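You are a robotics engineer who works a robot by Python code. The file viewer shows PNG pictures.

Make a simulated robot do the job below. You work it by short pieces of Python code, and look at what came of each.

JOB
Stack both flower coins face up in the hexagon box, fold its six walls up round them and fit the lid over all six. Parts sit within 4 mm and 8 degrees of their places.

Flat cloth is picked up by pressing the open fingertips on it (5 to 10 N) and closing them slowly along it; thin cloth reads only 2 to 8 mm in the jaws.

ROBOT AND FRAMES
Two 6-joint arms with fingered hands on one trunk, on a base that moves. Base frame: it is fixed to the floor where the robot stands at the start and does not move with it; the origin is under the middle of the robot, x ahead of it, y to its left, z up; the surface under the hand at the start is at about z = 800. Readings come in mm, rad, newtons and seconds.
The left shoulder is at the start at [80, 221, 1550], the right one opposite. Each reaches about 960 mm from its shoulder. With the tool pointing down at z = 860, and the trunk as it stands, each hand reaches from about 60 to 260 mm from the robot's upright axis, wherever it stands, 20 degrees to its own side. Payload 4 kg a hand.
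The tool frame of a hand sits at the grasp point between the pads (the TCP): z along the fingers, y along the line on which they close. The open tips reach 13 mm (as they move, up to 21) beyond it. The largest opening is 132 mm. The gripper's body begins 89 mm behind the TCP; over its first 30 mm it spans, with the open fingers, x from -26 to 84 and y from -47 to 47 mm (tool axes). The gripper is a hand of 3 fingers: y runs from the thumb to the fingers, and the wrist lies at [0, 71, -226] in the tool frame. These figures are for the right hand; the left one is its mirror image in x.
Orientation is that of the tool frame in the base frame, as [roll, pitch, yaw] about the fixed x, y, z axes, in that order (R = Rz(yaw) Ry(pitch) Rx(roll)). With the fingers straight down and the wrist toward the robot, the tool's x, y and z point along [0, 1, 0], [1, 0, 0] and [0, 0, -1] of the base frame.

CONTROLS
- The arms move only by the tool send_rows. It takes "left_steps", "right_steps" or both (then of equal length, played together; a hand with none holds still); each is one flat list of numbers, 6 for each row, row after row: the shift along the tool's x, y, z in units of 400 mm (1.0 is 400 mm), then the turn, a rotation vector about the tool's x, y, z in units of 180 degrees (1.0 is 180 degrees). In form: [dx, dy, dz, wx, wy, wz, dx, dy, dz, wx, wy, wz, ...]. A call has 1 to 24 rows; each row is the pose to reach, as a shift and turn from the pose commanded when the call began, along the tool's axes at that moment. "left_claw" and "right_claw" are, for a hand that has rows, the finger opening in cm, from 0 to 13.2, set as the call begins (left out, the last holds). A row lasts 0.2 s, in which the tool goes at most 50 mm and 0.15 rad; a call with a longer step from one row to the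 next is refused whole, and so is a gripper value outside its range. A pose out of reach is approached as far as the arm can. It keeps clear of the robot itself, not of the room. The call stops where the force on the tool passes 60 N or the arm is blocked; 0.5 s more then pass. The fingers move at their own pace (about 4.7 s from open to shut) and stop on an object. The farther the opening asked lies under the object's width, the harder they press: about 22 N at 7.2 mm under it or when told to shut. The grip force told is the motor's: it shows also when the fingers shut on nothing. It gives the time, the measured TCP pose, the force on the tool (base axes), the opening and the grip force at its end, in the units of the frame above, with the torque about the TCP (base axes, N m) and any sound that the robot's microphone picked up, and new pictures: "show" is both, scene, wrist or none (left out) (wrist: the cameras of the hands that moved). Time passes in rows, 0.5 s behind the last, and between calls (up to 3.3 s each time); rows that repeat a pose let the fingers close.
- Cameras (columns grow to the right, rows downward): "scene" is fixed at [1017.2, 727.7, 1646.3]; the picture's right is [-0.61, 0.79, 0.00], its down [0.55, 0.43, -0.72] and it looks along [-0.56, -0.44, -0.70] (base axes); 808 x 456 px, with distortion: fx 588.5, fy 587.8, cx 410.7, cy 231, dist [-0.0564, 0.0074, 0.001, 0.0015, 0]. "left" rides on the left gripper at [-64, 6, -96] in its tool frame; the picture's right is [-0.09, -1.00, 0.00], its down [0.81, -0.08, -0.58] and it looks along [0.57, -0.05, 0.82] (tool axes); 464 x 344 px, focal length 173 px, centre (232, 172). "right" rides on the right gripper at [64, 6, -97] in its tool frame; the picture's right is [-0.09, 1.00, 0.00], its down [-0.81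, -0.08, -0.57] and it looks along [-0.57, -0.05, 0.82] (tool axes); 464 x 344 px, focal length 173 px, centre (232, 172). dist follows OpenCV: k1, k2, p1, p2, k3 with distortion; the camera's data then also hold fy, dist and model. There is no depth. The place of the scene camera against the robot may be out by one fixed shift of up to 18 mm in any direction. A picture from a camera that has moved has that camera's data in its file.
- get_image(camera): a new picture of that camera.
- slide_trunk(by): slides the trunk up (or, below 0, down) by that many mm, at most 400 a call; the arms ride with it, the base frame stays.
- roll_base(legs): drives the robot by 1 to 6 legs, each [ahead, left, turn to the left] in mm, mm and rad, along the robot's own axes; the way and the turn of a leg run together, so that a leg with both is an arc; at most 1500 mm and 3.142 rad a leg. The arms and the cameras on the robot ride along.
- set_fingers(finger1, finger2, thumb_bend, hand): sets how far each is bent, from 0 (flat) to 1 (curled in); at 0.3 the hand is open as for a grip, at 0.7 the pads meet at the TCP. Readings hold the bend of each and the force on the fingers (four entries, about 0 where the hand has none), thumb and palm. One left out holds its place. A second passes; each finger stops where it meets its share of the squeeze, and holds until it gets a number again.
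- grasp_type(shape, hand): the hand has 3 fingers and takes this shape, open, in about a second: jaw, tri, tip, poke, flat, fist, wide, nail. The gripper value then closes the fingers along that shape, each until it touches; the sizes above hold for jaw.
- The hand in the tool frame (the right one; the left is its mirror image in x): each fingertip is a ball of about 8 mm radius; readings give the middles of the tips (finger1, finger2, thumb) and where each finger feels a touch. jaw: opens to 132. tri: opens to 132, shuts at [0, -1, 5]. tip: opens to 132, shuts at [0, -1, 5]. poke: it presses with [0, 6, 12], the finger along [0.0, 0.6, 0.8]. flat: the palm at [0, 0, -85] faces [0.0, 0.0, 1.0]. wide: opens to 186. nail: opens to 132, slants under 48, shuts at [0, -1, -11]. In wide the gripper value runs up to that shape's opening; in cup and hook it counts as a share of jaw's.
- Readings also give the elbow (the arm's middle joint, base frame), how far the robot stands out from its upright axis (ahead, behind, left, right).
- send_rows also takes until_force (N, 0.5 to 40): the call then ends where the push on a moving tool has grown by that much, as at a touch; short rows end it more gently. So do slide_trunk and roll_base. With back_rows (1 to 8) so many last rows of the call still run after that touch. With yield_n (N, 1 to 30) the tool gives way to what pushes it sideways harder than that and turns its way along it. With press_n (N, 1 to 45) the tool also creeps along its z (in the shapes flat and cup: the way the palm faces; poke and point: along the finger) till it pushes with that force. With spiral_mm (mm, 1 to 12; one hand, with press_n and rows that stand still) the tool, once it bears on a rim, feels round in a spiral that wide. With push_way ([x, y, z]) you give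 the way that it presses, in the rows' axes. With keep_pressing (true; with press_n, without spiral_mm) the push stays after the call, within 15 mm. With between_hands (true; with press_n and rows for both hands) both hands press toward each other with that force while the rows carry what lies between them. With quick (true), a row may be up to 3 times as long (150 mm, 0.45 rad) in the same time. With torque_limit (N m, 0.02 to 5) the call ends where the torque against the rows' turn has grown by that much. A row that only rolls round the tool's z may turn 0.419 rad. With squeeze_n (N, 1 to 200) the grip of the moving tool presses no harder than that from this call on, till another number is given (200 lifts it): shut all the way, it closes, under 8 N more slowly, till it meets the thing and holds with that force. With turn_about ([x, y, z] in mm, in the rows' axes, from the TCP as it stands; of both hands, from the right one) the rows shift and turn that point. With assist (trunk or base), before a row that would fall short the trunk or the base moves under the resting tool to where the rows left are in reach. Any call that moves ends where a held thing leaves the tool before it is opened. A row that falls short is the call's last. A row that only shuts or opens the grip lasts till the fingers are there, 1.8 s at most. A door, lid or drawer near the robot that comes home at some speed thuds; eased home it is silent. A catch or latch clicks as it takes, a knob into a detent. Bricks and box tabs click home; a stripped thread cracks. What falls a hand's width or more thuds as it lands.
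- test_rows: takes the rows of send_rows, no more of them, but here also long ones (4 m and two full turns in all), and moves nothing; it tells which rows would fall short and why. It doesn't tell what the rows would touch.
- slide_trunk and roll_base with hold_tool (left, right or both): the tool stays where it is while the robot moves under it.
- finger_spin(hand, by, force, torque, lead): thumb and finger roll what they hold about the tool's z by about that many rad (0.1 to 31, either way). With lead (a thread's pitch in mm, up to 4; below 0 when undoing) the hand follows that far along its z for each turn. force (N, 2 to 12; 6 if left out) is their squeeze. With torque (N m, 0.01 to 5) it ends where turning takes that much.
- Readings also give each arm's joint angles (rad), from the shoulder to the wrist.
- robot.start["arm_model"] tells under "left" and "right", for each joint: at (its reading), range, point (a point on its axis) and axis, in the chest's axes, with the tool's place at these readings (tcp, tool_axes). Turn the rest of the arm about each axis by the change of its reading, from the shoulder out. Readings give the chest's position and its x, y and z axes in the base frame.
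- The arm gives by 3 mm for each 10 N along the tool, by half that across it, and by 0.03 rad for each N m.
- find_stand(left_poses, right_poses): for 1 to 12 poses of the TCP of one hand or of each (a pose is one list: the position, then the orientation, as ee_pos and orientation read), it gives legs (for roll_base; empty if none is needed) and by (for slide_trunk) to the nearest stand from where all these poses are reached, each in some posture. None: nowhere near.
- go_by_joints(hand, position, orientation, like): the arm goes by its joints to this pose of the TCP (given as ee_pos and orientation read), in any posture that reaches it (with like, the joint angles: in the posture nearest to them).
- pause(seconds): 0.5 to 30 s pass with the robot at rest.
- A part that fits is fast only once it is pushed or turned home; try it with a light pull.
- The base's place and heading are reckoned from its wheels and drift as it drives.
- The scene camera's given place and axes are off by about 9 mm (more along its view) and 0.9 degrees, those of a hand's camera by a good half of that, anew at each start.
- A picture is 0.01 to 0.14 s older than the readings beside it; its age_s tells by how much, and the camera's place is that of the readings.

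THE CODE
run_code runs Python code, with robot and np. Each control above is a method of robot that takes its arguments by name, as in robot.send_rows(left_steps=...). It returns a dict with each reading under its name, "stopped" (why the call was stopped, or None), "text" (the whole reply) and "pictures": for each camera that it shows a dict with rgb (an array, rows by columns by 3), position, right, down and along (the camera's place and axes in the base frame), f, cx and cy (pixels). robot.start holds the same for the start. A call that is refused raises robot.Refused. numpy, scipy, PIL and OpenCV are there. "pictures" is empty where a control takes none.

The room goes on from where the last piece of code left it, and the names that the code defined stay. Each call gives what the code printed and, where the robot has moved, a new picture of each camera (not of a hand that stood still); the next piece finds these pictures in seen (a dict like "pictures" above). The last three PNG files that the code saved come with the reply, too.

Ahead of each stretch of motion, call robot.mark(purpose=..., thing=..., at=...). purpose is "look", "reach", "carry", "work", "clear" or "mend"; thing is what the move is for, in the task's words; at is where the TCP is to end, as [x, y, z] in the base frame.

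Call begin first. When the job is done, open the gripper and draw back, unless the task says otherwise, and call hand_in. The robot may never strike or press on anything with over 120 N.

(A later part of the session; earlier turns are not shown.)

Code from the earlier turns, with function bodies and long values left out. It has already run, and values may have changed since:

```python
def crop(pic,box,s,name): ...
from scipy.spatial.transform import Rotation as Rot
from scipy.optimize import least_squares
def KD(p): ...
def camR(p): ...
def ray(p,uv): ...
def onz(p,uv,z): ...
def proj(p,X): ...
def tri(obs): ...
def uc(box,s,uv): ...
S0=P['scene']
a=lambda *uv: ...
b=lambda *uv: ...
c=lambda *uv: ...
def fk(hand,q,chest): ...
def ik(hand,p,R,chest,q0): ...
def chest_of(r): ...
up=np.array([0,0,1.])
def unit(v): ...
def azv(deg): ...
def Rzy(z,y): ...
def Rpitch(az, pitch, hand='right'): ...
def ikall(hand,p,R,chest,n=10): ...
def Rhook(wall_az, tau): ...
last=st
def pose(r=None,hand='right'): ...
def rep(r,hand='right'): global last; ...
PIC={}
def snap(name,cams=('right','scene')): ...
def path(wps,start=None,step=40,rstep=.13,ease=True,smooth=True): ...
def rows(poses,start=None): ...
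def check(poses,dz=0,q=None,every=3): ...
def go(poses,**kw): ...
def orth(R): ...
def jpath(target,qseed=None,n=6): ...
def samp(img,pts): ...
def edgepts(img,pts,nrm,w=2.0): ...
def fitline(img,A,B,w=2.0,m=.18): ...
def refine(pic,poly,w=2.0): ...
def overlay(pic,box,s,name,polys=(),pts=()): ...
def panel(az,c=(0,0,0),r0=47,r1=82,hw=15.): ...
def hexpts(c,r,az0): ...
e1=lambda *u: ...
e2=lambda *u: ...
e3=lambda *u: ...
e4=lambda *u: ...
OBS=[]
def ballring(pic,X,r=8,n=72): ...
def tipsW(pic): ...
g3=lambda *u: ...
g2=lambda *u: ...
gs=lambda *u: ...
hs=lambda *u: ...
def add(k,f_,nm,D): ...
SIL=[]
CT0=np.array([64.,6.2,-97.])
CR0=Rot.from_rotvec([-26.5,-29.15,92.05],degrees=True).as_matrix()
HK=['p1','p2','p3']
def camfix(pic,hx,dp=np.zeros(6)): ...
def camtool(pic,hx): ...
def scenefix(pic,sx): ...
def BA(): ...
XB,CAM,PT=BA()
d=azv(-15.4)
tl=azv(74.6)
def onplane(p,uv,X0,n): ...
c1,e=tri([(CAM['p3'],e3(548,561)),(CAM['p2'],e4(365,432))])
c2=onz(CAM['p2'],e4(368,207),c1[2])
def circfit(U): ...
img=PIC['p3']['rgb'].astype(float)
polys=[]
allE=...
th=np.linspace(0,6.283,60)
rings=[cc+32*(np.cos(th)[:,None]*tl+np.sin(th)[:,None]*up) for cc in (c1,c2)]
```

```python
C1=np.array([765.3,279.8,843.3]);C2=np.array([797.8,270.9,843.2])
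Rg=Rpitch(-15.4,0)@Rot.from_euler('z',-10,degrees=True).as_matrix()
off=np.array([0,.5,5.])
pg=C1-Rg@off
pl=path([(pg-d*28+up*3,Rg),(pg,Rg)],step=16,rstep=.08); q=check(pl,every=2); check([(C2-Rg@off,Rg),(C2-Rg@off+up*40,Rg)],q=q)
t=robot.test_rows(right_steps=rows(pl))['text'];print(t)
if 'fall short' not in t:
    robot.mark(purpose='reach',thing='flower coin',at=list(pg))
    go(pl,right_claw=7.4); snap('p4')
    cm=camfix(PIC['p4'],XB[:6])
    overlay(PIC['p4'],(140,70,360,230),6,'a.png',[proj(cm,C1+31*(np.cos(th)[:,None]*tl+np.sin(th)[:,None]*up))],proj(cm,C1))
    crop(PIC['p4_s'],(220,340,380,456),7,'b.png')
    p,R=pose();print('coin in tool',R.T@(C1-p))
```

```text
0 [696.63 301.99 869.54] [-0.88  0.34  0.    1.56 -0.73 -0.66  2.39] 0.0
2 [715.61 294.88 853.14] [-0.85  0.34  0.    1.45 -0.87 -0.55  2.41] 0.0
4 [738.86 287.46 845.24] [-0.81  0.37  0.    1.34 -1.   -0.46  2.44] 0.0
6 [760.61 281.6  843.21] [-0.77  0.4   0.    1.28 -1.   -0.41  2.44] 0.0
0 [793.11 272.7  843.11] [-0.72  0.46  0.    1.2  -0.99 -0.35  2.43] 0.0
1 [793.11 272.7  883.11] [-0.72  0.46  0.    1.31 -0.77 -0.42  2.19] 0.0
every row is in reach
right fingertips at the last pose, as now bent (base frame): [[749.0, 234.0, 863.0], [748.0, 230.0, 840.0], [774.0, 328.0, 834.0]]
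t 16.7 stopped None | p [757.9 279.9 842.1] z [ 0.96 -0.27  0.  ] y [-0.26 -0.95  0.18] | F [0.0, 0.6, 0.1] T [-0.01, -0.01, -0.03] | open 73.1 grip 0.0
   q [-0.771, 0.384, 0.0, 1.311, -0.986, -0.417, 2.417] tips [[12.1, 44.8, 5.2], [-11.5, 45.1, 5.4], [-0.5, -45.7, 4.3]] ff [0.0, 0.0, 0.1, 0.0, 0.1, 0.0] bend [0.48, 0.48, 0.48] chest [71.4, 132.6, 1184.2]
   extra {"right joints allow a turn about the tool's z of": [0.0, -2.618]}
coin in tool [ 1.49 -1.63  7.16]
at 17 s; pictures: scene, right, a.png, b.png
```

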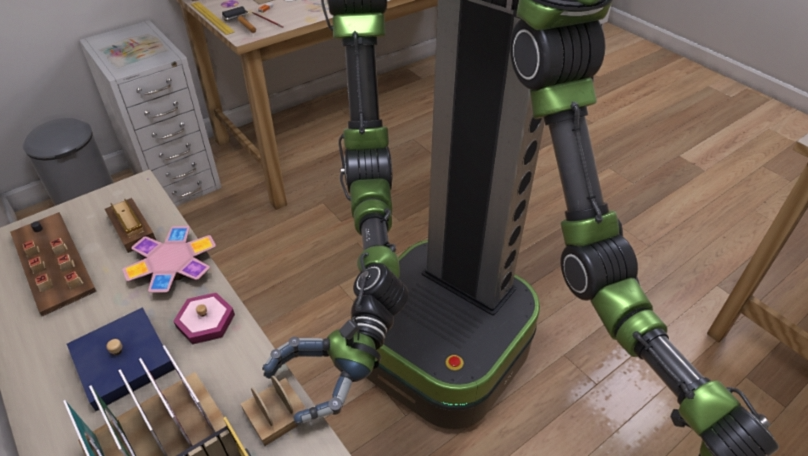

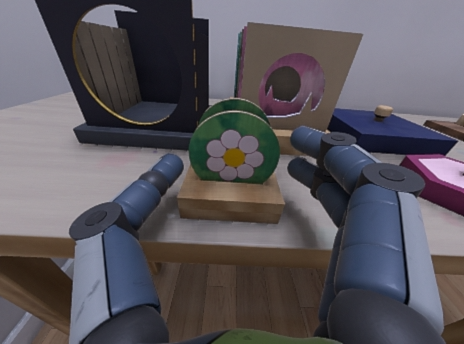

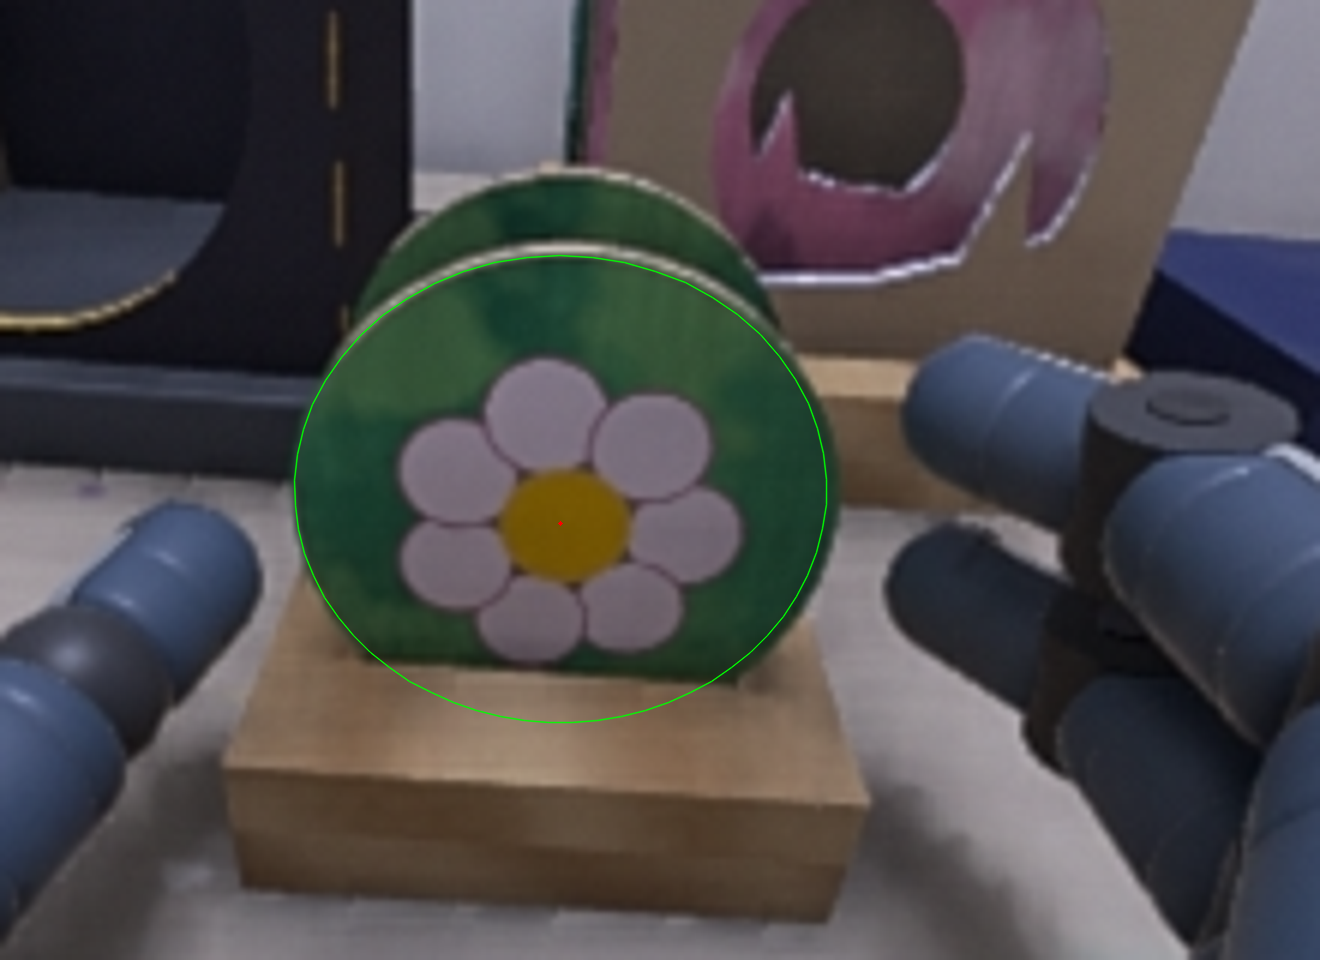

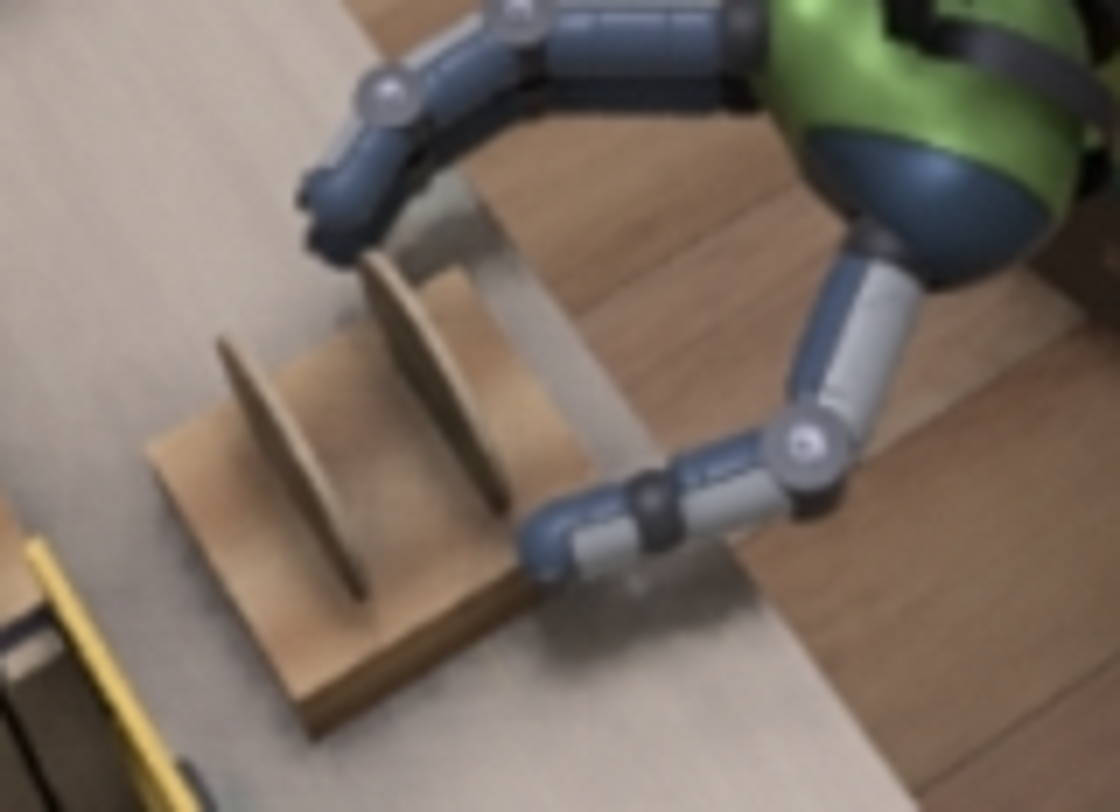

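```python
h4=lambda *u:uc((140,70),6,u)
add('p4',h4,'rack',{'NLt':(223,768),'NRt':(871,805),'NLb':(243,886),'NRb':(828,921)})
def blob(pic,uv,rad,fn):
    im=pic['rgb'].astype(float);yy,xx=np.mgrid[:im.shape[0],:im.shape[1]];w=fn(im)*((xx-uv[0])**2+(yy-uv[1])**2<rad**2)
    return np.array([(w*xx).sum(),(w*yy).sum()])/w.sum()
yel=lambda im:np.clip(((im[...,0]-im[...,2])/(im[...,0]+im[...,2]+10)-.2)/.4,0,1)
OBS.append(('p4',('coin','c1'),blob(PIC['p4'],h4(565,525),15,yel)));OBS.append(('p3',('coin','c1'),blob(PIC['p3'],e3(548,561),10,yel)));OBS.append(('p2',('coin','c1'),np.array(e4(375,433))))
HK.append('p4');XB,CAM,PT=BA()
print(PT[('coin','c1')],[PT[('rack',k)] for k in ('NLt','NRt')])
cm=CAM['p4'];ct=camtool(PIC['p4'],XB[:6])
def w2t(cm,X): return camtool(cm,XB[:6])['position']+camR(camtool(cm,XB[:6])).T@camR(cm)@(X-cm['position'])
print('coin in tool',w2t(cm,PT[('coin','c1')]))
p,R=pose();print(R.T@(PIC['p4']['position']-p),'fk',fk('right',last['right_joint angles'],chest_of(last))[0],p)
for i in range(3):
    r=robot.get_image(camera='right');print(r.get('right_ee_pos'),r['pictures']['right']['position'],r.get('time'))
```

```text
rms 0.659602757150616
hand [-0.65 -1.59 -2.21] [-0.31 -0.43  0.18] [0.37 0.3  0.26]
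scene [ -3.59 -15.51  -4.71] [-0.1   0.5   0.14]
box [ 688.82 -113.69  826.12   -0.23   45.52   80.1    14.84] [0.62 1.   1.11 0.15 0.21 0.34 0.09]
lid [734.11  42.69 820.25 -35.18  41.02  51.25 800.83  51.23] [0.49 0.61 0.82 0.18 0.18 0.27 0.88 0.42]
dp [[ 0.1  -0.05 -0.01 -0.01 -0.    0.08]
 [-0.53 -0.02  0.29 -0.02 -0.04 -0.04]
 [-0.12 -0.04 -0.37  0.05  0.06  0.01]
 [ 0.57  0.19  0.1   0.   -0.02  0.01]]
[765.06 279.68 843.59] [array([754.53, 320.3 , 821.57]), array([734.7 , 250.25, 822.13])]
coin in tool [ 1.57 -0.98  6.14]
[ 63.85   5.94 -96.45] fk [756.26 277.6  844.67] [757.9 279.9 842.1]
None [666.2 310.7 905.8] None
None [666.2 310.7 905.8] None
None [666.2 310.7 905.8] None
at 17 s; pictures: none, as the robot has not moved
```

```python
p,R=pose();tg=(p+R@np.array([1.5,-1.5,1.5]),R)
robot.mark(purpose='reach',thing='flower coin',at=list(tg[0]))
r=go([tg]*5,right_claw=5.0,squeeze_n=8); print(r['text']); snap('p5')
crop(PIC['p5'],(140,70,360,230),6,'a.png');crop(PIC['p5_s'],(220,340,380,456),7,'b.png')
```

```text
t 18.2 stopped None | p [759.3 281.1 844.2] z [ 0.96 -0.27  0.  ] y [-0.26 -0.95  0.18] | F [-0.8, 1.1, 0.3] T [-0.04, 0.0, 0.02] | open 45.9 grip 2.5
   q [-0.771, 0.387, 0.0, 1.307, -0.983, -0.419, 2.414] tips [[11.9, 30.6, 5.3], [-11.9, 31.0, 4.4], [0.4, -29.8, 3.3]] ff [1.3, 2.1, 0.0, 0.0, 2.4, 0.1] bend [0.56, 0.56, 0.57] chest [71.3, 132.7, 1184.2]
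   extra {'left_mean force': [0.02, -0.04, -0.22], 'right_mean force': [-0.33, 0.19, -0.01], 'right_touch': [[6.5, 30.7, 15.1], [-10.0, 30.6, 11.9], [2.1, -32.2, 13.8]], "right joints allow a turn about the tool's z of": [0.0, -2.618]}
time: 18.2
left_ee_pos: [375.4, 850.4, 651.7]
left_orientation: [-3.14, 0.002, 1.568]
left_ft_force: [0.1, -0.6, -0.1]
left_mean force: [0.02, -0.04, -0.22]
left_torque: [0.01, 0.0, 0.0]
left_opening: 132.1
left_gripper_force: 0.0
left_shape: jaw
left_bend: [0.3, 0.3, 0.3]
left_finger forces: [0.0, 0.0, 0.0, 0.0, 0.1, 0.1]
left_fingertips: [[-11.9, 74.2, 4.9], [11.7, 73.9, 5.3], [-0.7, -74.8, 3.7]]
left_joint angles: [1.038, 0.571, 0.0, 1.08, -0.644, -1.969, -1.199]
left_elbow: [266.2, 552.9, 891.0]
right_ee_pos: [759.3, 281.1, 844.2]
right_orientation: [1.559, -1.394, 1.314]
right_ft_force: [-0.8, 1.1, 0.3]
right_mean force: [-0.33, 0.19, -0.01]
right_torque: [-0.04, 0.0, 0.02]
right_opening: 45.9
right_gripper_force: 2.5
right_shape: jaw
right_bend: [0.56, 0.56, 0.57]
right_finger forces: [1.3, 2.1, 0.0, 0.0, 2.4, 0.1]
right_fingertips: [[11.9, 30.6, 5.3], [-11.9, 31.0, 4.4], [0.4, -29.8, 3.3]]
right_touch: [[6.5, 30.7, 15.1], [-10.0, 30.6, 11.9], [2.1, -32.2, 13.8]]
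right_joint angles: [-0.771, 0.387, 0.0, 1.307, -0.983, -0.419, 2.414]
right_elbow: [275.8, 34.5, 850.7]
right joints allow a turn about the tool's z of: [0.0, -2.618]
trunk travel left (down, up): [-438.0, 402.0]
robot x, y, heading: [68.5, 131.5, -0.002]
stands out: [715.0, 290.0, 773.0, 319.0]
chest position: [71.3, 132.7, 1184.2]
chest axes: [[1.0, -0.0028, -0.0021], [0.0028, 1.0, -0.0023], [0.0021, 0.0023, 1.0]]
at 18 s; pictures: scene, right, a.png, b.png
```

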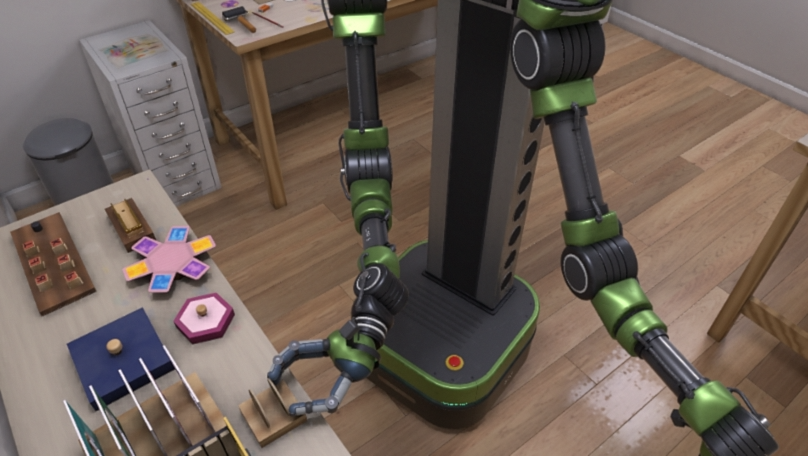

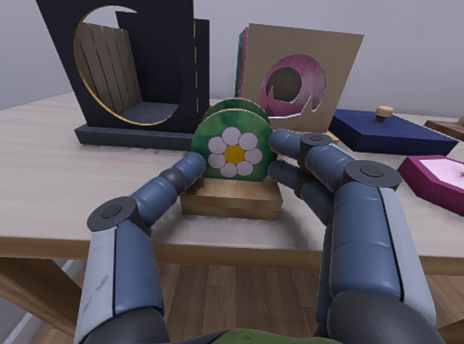

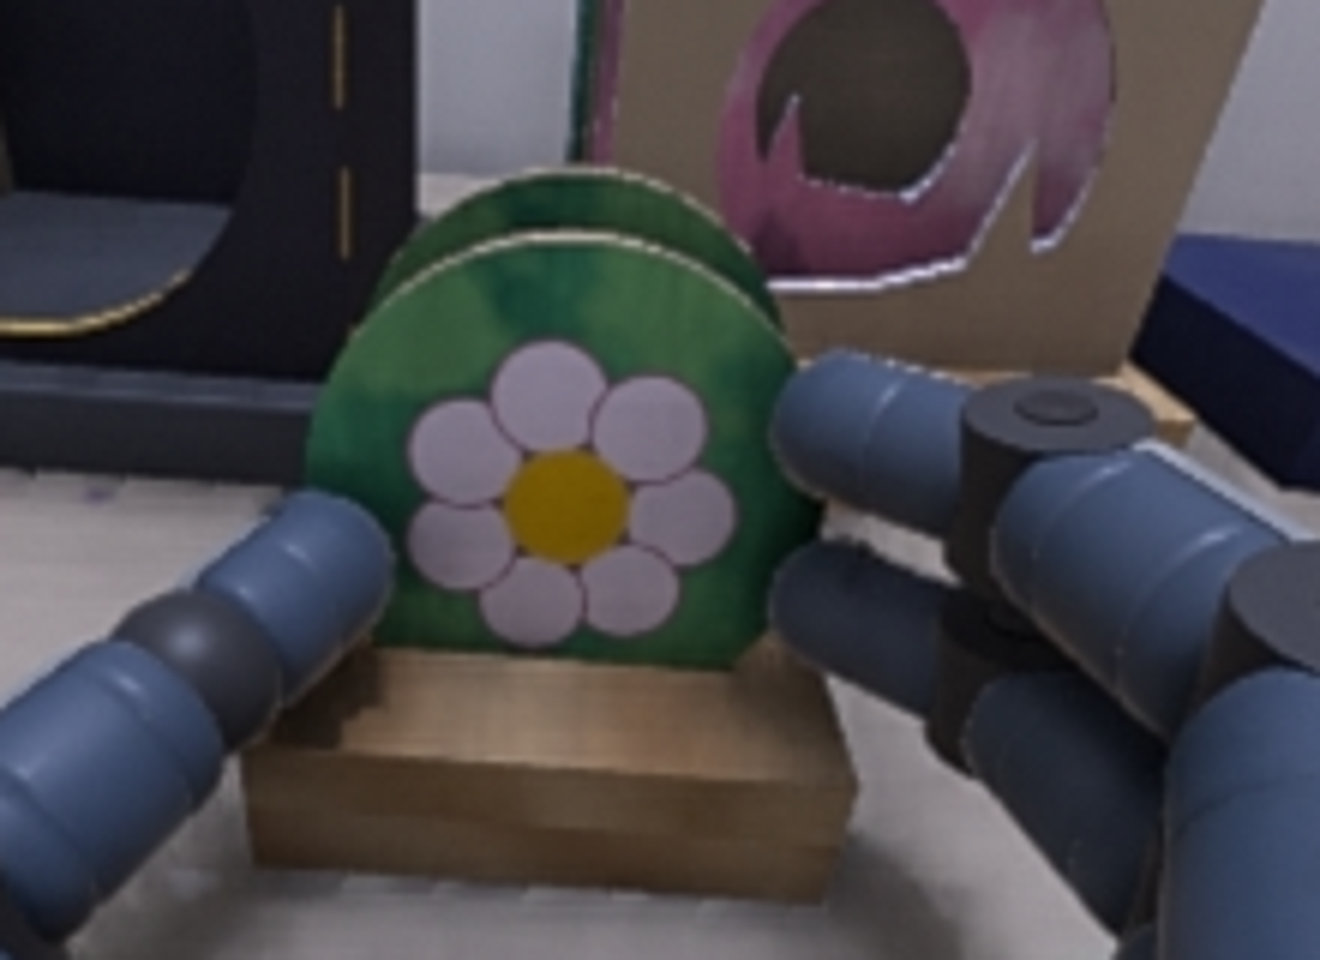

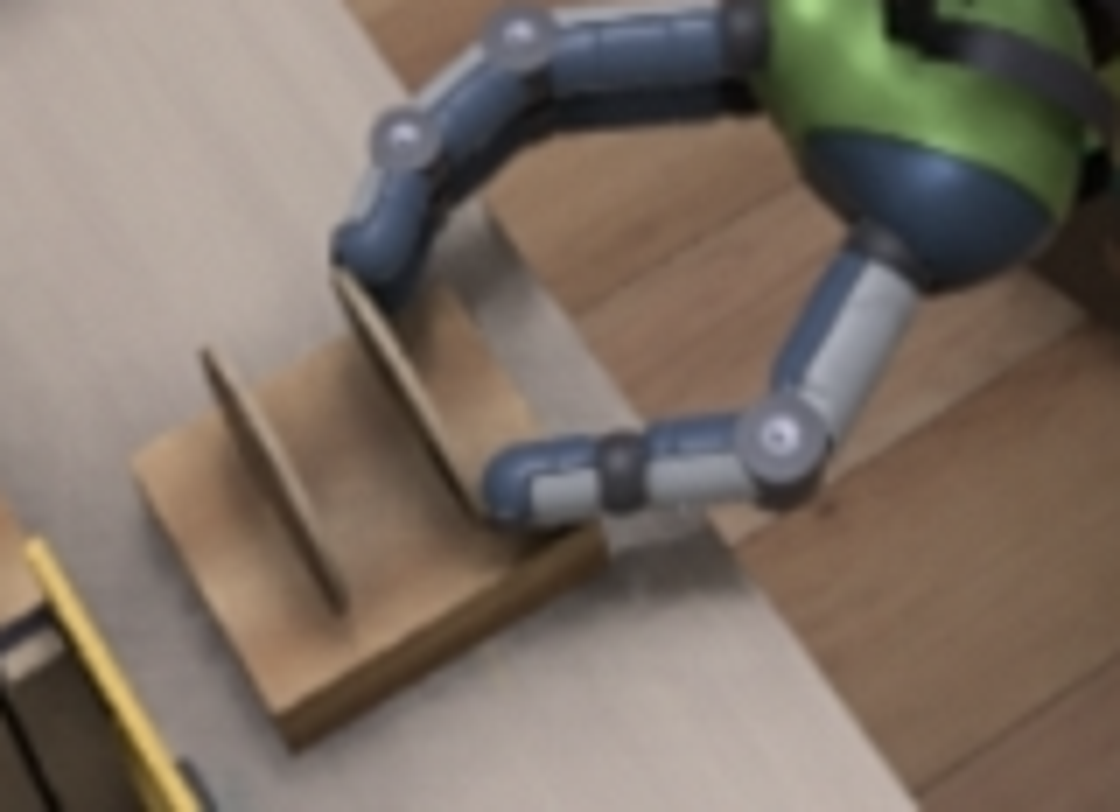

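```python
robot.mark(purpose='mend',thing='flower coin',at=list(pose()[0]))
r=go([pose()]*1,right_claw=7.2); snap('p6')
crop(PIC['p6'],(140,70,360,230),6,'a.png');crop(PIC['p6_s'],(220,340,380,456),7,'b.png')
```

```text
t 19.2 stopped None | p [759.5 281.1 844.3] z [ 0.96 -0.26  0.  ] y [-0.26 -0.95  0.18] | F [0.2, -0.4, 0.1] T [-0.01, 0.0, -0.01] | open 70.7 grip 0.0
   q [-0.771, 0.387, 0.0, 1.307, -0.983, -0.417, 2.414] tips [[11.2, 42.6, 4.5], [-12.0, 43.7, 4.8], [-0.2, -45.8, 4.4]] ff [0.0, 0.0, 0.0, 0.0, 0.1, 0.1] bend [0.49, 0.48, 0.48] chest [71.4, 132.6, 1184.2]
   extra {'left_mean force': [-0.09, -0.03, 0.11], 'right_mean force': [-0.15, 0.18, -0.05], "right joints allow a turn about the tool's z of": [0.0, -2.618]}
at 19 s; pictures: scene, right, a.png, b.png
```

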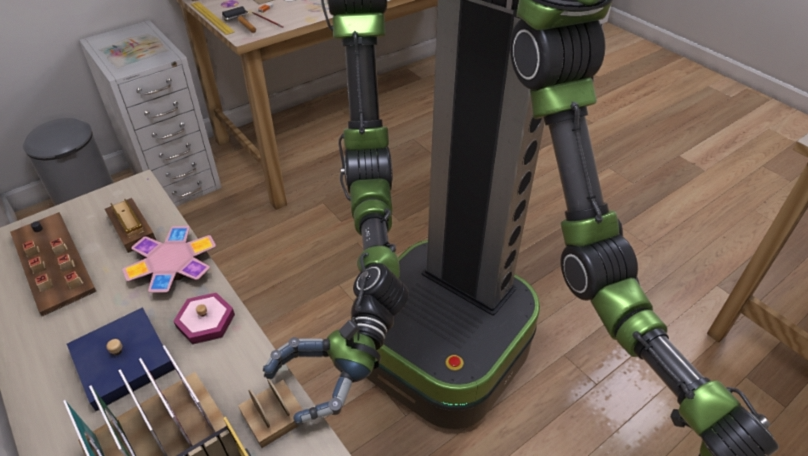

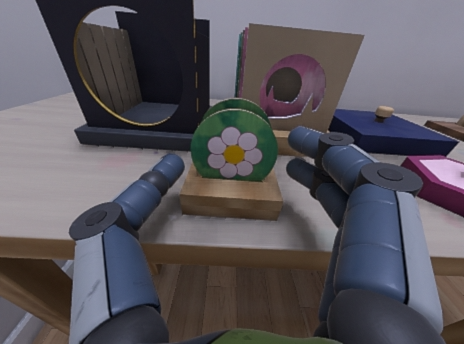

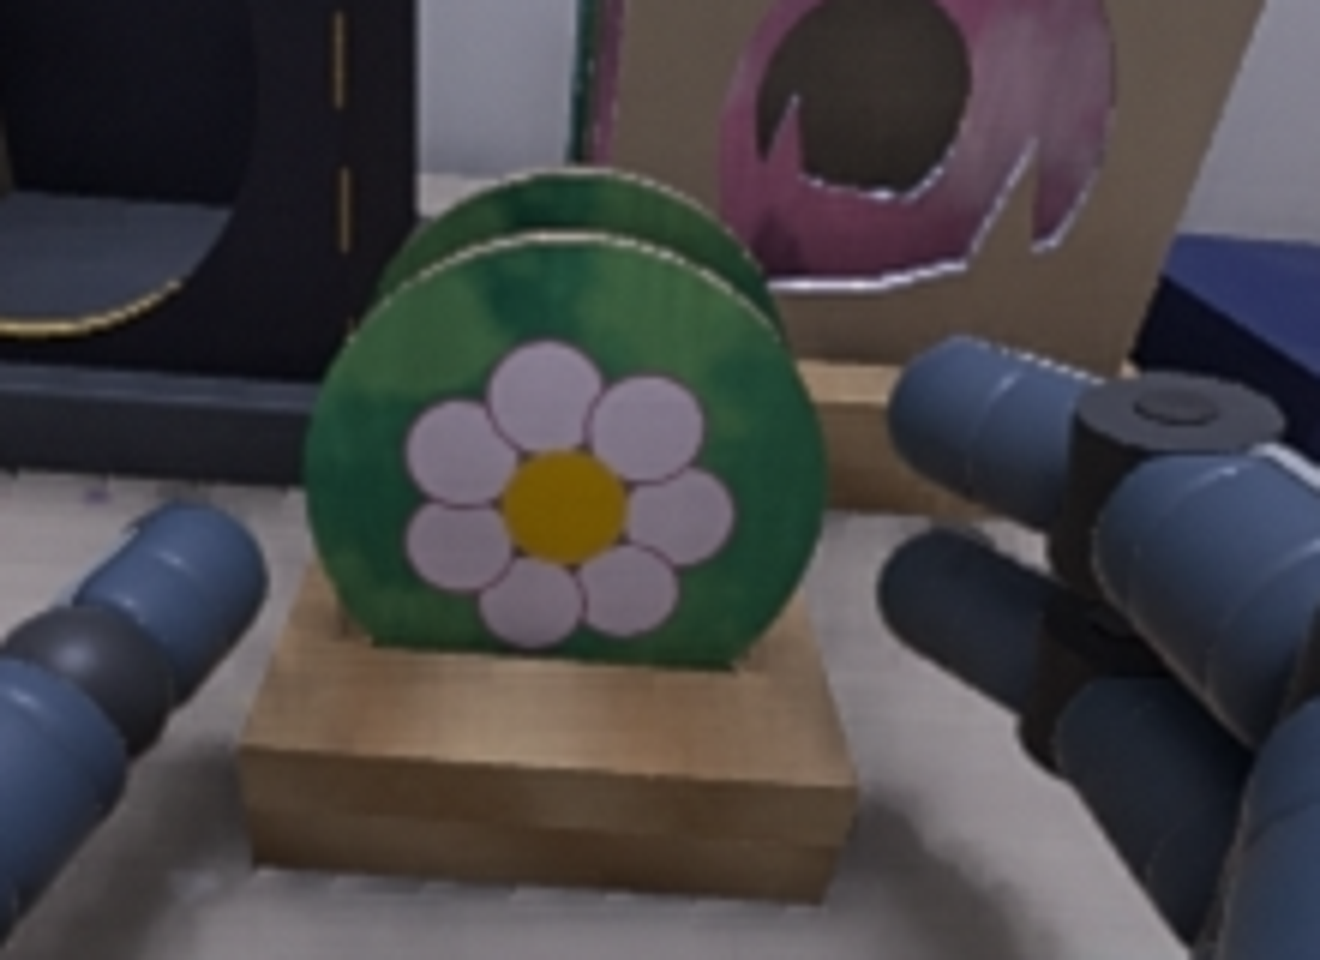

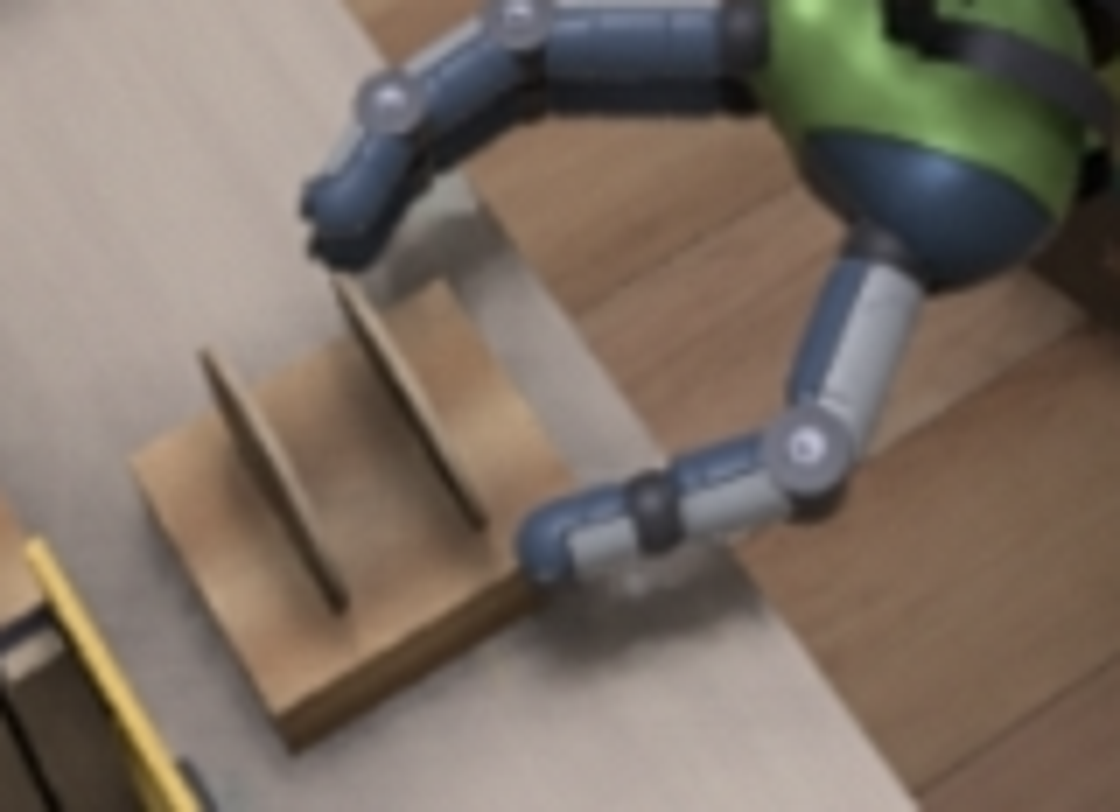

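```python
def coinfit(pic,c0,n0,r=None,arcs=((-38,205),),ctool=True):
    cm=camtool(pic,XB[:6]) if ctool else camfix(pic,XB[:6]);img=pic['rgb'].astype(float)
    c=np.array(c0,float);n=unit(n0);rr=r or 31.5
    uv=proj(cm,c)[0]
    for i in range(3): uv=blob(pic,uv,15*122/np.linalg.norm(c-cm['position']),yel)
    o,dd=ray(cm,uv);c=o+dd*((c-o)@dd)
    for it in range(4):
        e1_=unit(cm['right']-n*(cm['right']@n));e2_=np.cross(n,e1_);e2_*=-np.sign(e2_@cm['down'])
        t=np.radians(np.concatenate([np.arange(a_,b_,4) for a_,b_ in arcs]))
        ring=proj(cm,c+rr*(np.cos(t)[:,None]*e1_+np.sin(t)[:,None]*e2_));nr=ring-uv;nr/=np.linalg.norm(nr,axis=1)[:,None]
        s=np.arange(-2.5,2.51,.1)*(1 if it<2 else .6);Q=ring[:,None]+s[None,:,None]*nr[:,None]
        g=samp(img,Q+.5*nr[:,None])[...,0]-samp(img,Q-.5*nr[:,None])[...,0]
        E=ring+s[g.argmax(1)][:,None]*nr;E=E[g.max(1)>12]
        def f(x):
            nn=unit(n+x[3]*e1_+x[4]*e2_);W=np.array([onplane(cm,u,x[:3],nn) for u in E])
            return np.r_[(np.linalg.norm(W-x[:3],axis=1)-x[5])/.3,(proj(cm,x[:3])[0]-uv+[0,.4])/.12,((x[5]-r) if r else (x[2]-c0[2]))/.01]
        so=least_squares(f,np.r_[c,0,0,rr],loss='soft_l1');x=so.x;c=x[:3];n=unit(n+x[3]*e1_+x[4]*e2_);rr=x[5]
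    print('c',c,'n',np.round(n*57.3,1),'r',round(rr,2),'rms',round(so.fun.std(),2),len(E));return c,n,rr,E
c4,n4,RC,E=coinfit(PIC['p4'],[1.57,-.98,6.14],[0,0,1])
c6,n6,_,E=coinfit(PIC['p6'],[0,0,11],[-.05,0,1],RC)
print('p5 tip centres to face',[(c6-np.array(t))@n6 for t in PIC['p5']['tips']])
overlay(PIC['p6'],(140,70,360,230),6,'a.png',[ballring(camtool(PIC['p6'],XB[:6]),np.array(X)) for X in PIC['p6']['tips']],E)
p,R=pose();e1_=unit(np.cross(n6,[1,0,0]));e2_=np.cross(n6,e1_)
ringT=c6+RC*(np.cos(th)[:,None]*e1_+np.sin(th)[:,None]*e2_)
overlay(PIC['p6_s'],(230,345,330,450),10,'b.png',[proj(CAM['s'],p+ringT@R.T)]+[ballring(CAM['s'],X) for X in tipsW(PIC['p6'])])
```

```text
c [ 1.18 -0.94  6.14] n [-0.3  0.1 57.3] r 31.64 rms 0.86 54
c [ 0.33 -1.09 11.99] n [-3.3  0.3 57.2] r 31.64 rms 0.93 50
p5 tip centres to face [np.float64(7.194860698192889), np.float64(6.741100567243027), np.float64(8.805932741625352)]
at 19 s; pictures: a.png, b.png
```

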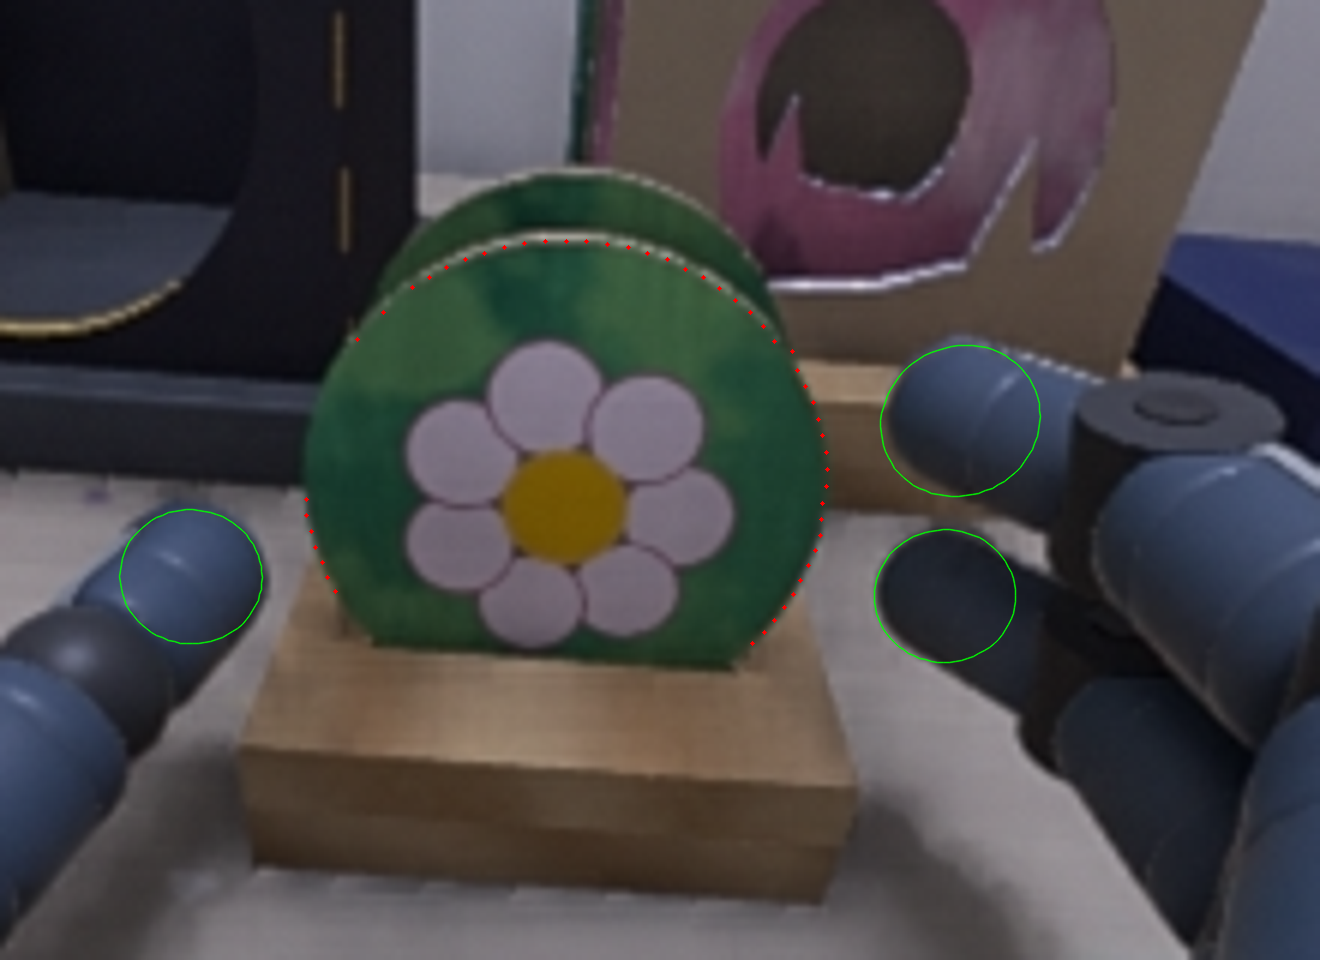

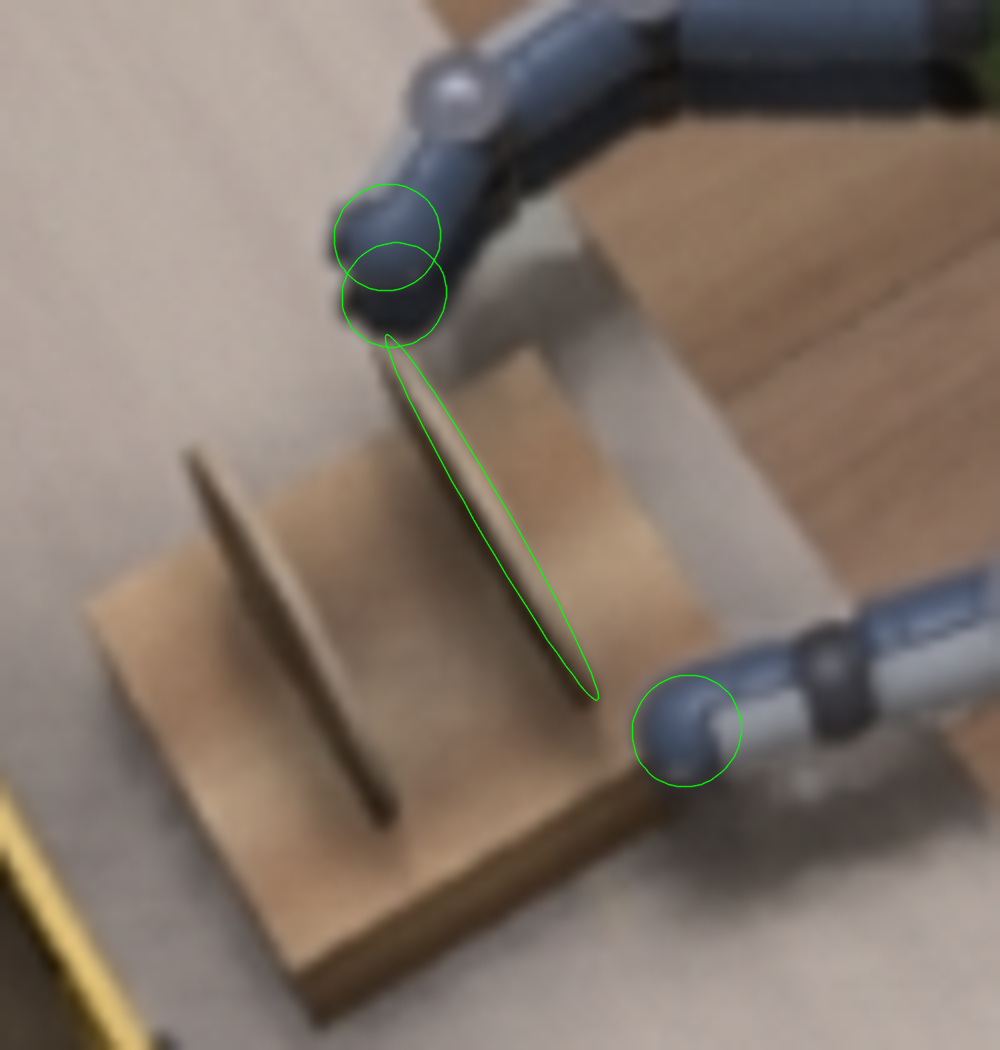

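```python
p,R=pose();Rn=R@Rot.from_euler('y',-3,degrees=True).as_matrix();pn=p+R@c6-Rn@np.array([0,.2,2.4])
robot.mark(purpose='mend',thing='flower coin',at=list(pn))
go(path([(pn,Rn)],step=6,ease=False)); snap('p7')
c7,n7,_,E=coinfit(PIC['p7'],[0,0,2.5],[0,0,1],RC)
if abs(c7[2]-2.4)<.8:
    r=go([pose()]*1,right_claw=0,squeeze_n=3); snap('p8')
    c8,n8,_,E=coinfit(PIC['p8'],[0,0,2.5],[0,0,1],RC,arcs=((35,170),))
    overlay(PIC['p8'],(140,70,360,230),6,'a.png',[],E);crop(PIC['p8_s'],(220,340,380,456),7,'b.png')
```

```text
t 20.1 stopped None | p [768.9 279.1 843.3] z [ 0.96 -0.27 -0.05] y [-0.26 -0.95  0.17] | F [0.0, -0.3, 0.2] T [0.01, -0.01, 0.0] | open 70.8 grip 0.0
   q [-0.759, 0.41, 0.0, 1.309, -0.857, -0.447, 2.33] tips [[11.2, 42.6, 4.5], [-12.0, 43.7, 4.8], [-0.2, -45.8, 4.4]] ff [0.1, 0.1, 0.0, 0.0, 0.1, 0.0] bend [0.49, 0.48, 0.48] chest [71.5, 132.7, 1184.2]
   extra {"right joints allow a turn about the tool's z of": [0.0, -2.618]}
c [ 0.04 -0.16  2.67] n [-1.2  0.1 57.3] r 31.64 rms 0.98 55
t 21.3 stopped None | p [768.8 279.2 843.2] z [ 0.96 -0.27 -0.05] y [-0.26 -0.95  0.17] | F [-0.6, -0.8, 0.4] T [-0.01, -0.01, -0.04] | open 58.4 grip 2.9
   q [-0.759, 0.41, 0.0, 1.307, -0.857, -0.447, 2.328] tips [[12.1, 37.2, 4.4], [-12.2, 38.1, 4.6], [-0.1, -38.0, 4.9]] ff [1.3, 1.4, 0.0, 0.0, 2.7, 0.0] bend [0.52, 0.52, 0.52] chest [71.4, 132.6, 1184.2]
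   extra {'left_mean force': [-0.15, -0.13, 0.04], 'right_mean force': [-0.07, 0.04, 0.0], 'right_touch': [[9.6, 31.2, 5.3], [-10.0, 31.1, 4.8], [0.1, -31.2, 3.8]], "right joints allow a turn about the tool's z of": [0.0, -2.618]}
c [-0.33  0.5   4.5 ] n [-0.7  0.1 57.3] r 31.64 rms 0.63 29
at 21 s; pictures: scene, right, a.png, b.png
```

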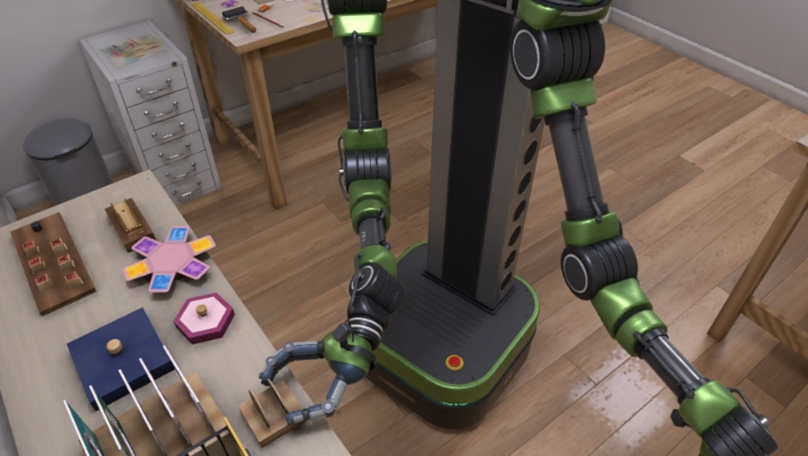

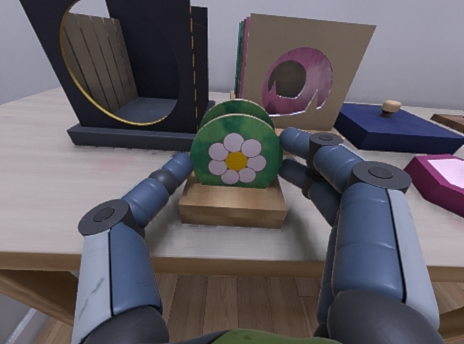

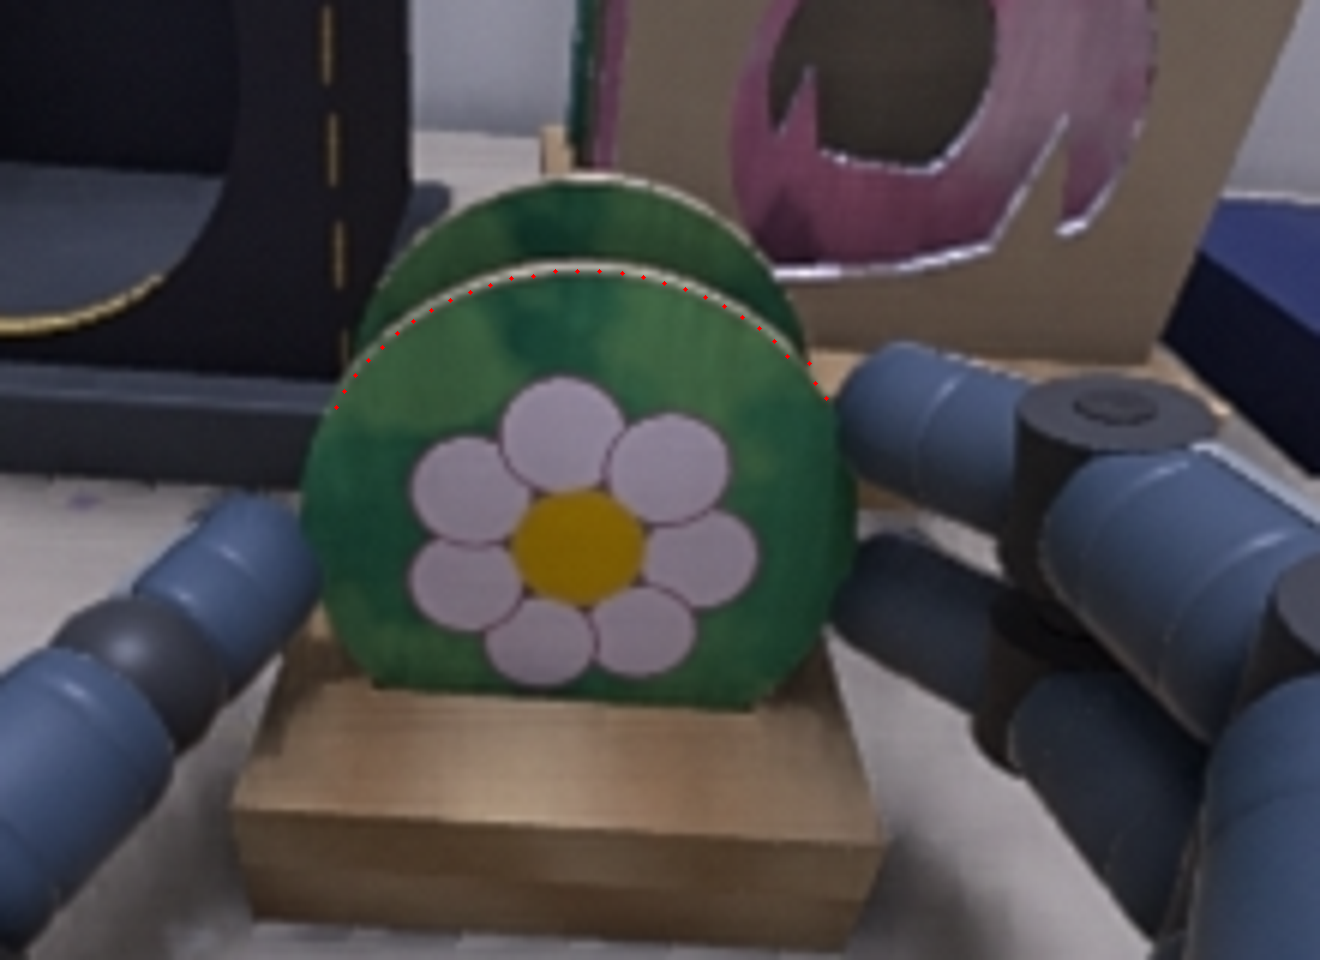

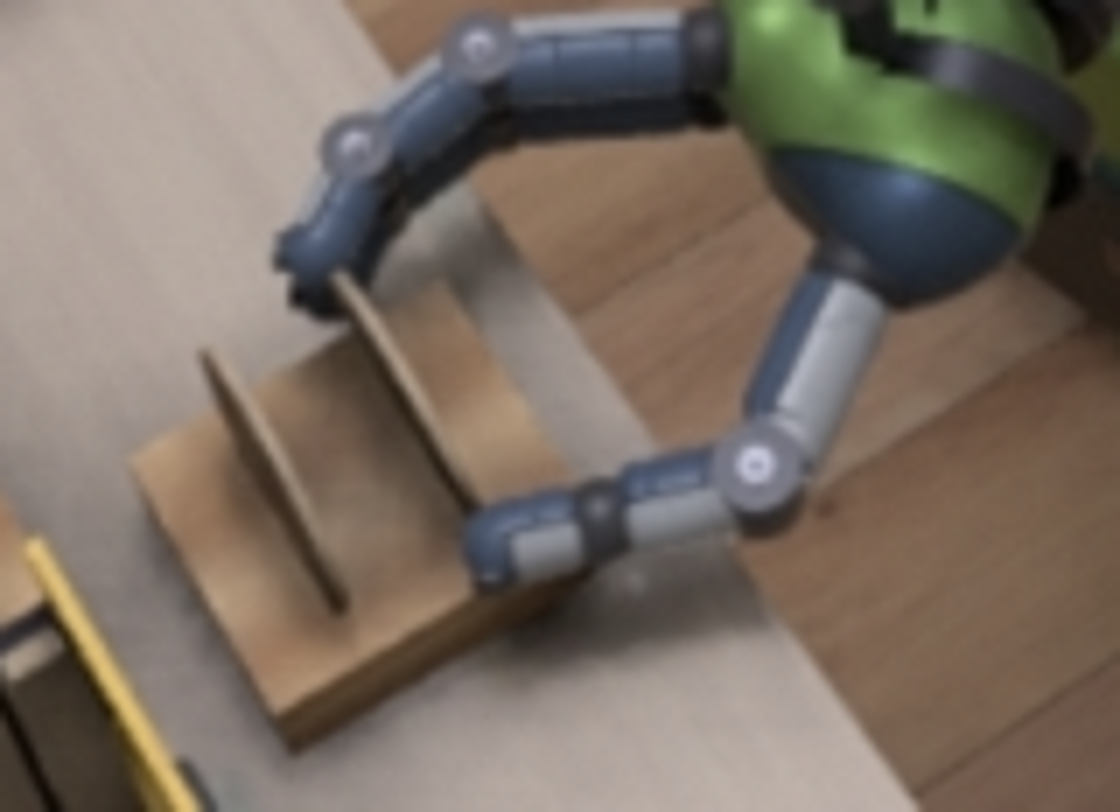

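```python
p,R=pose();ud=unit(up-R[:,2]*(up@R[:,2]))
robot.mark(purpose='carry',thing='flower coin',at=[689,-114,841])
y0=blob(PIC['p8'],(236,161),16,yel)
go([(p+ud*s,R) for s in (2,5,8)]);snap('p9');y1=blob(PIC['p9'],(236,161),16,yel);print(y0,y1)
if np.linalg.norm(y1-y0)<.6:
    p,R=pose();go([(p+ud*s,R) for s in (4,11,20)]);snap('p9');print(blob(PIC['p9'],(236,161),16,yel))
c9,n9,_,E=coinfit(PIC['p9'],[0,0,2.5],[0,0,1],RC,arcs=((35,170),(205,325)))
overlay(PIC['p9'],(140,70,360,230),6,'a.png',[],E)
```

```text
t 22.3 stopped None | p [769.2 279.9 851.5] z [ 0.96 -0.27 -0.05] y [-0.26 -0.95  0.17] | F [0.8, 0.7, -0.9] T [0.02, 0.02, -0.03] | open 57.9 grip 3.0
   q [-0.759, 0.412, 0.0, 1.328, -0.826, -0.463, 2.293] tips [[12.1, 37.2, 4.4], [-12.1, 37.4, 4.8], [-0.1, -38.0, 4.9]] ff [1.2, 1.4, 0.1, 0.1, 2.7, 0.0] bend [0.52, 0.52, 0.52] chest [71.4, 132.6, 1184.2]
   extra {'right_touch': [[9.3, 30.7, 5.0], [-10.3, 31.4, 4.8], [0.3, -31.1, 3.8]], "right joints allow a turn about the tool's z of": [0.0, -2.793]}
[235.93 160.76] [236.05 160.91]
t 23.3 stopped None | p [769.7 278.4 872.3] z [ 0.96 -0.27 -0.05] y [-0.26 -0.95  0.17] | F [-0.9, 0.1, -0.1] T [-0.03, 0.0, -0.02] | open 57.9 grip 3.3
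   q [-0.757, 0.417, 0.0, 1.382, -0.74, -0.503, 2.201] tips [[12.1, 37.2, 4.4], [-12.1, 37.4, 4.8], [-0.1, -38.0, 4.9]] ff [1.3, 1.6, 0.0, 0.0, 2.7, 0.0] bend [0.52, 0.52, 0.52] chest [71.4, 132.6, 1184.2]
   extra {'right_touch': [[9.9, 30.9, 5.5], [-9.6, 31.0, 4.6], [-0.5, -30.9, 4.1]], "right joints allow a turn about the tool's z of": [0.175, -2.967]}
[236.07 160.89]
c [-0.53  0.54  3.99] n [-1.7 -0.9 57.3] r 31.64 rms 0.6 59
at 23 s; pictures: scene, right, a.png
```

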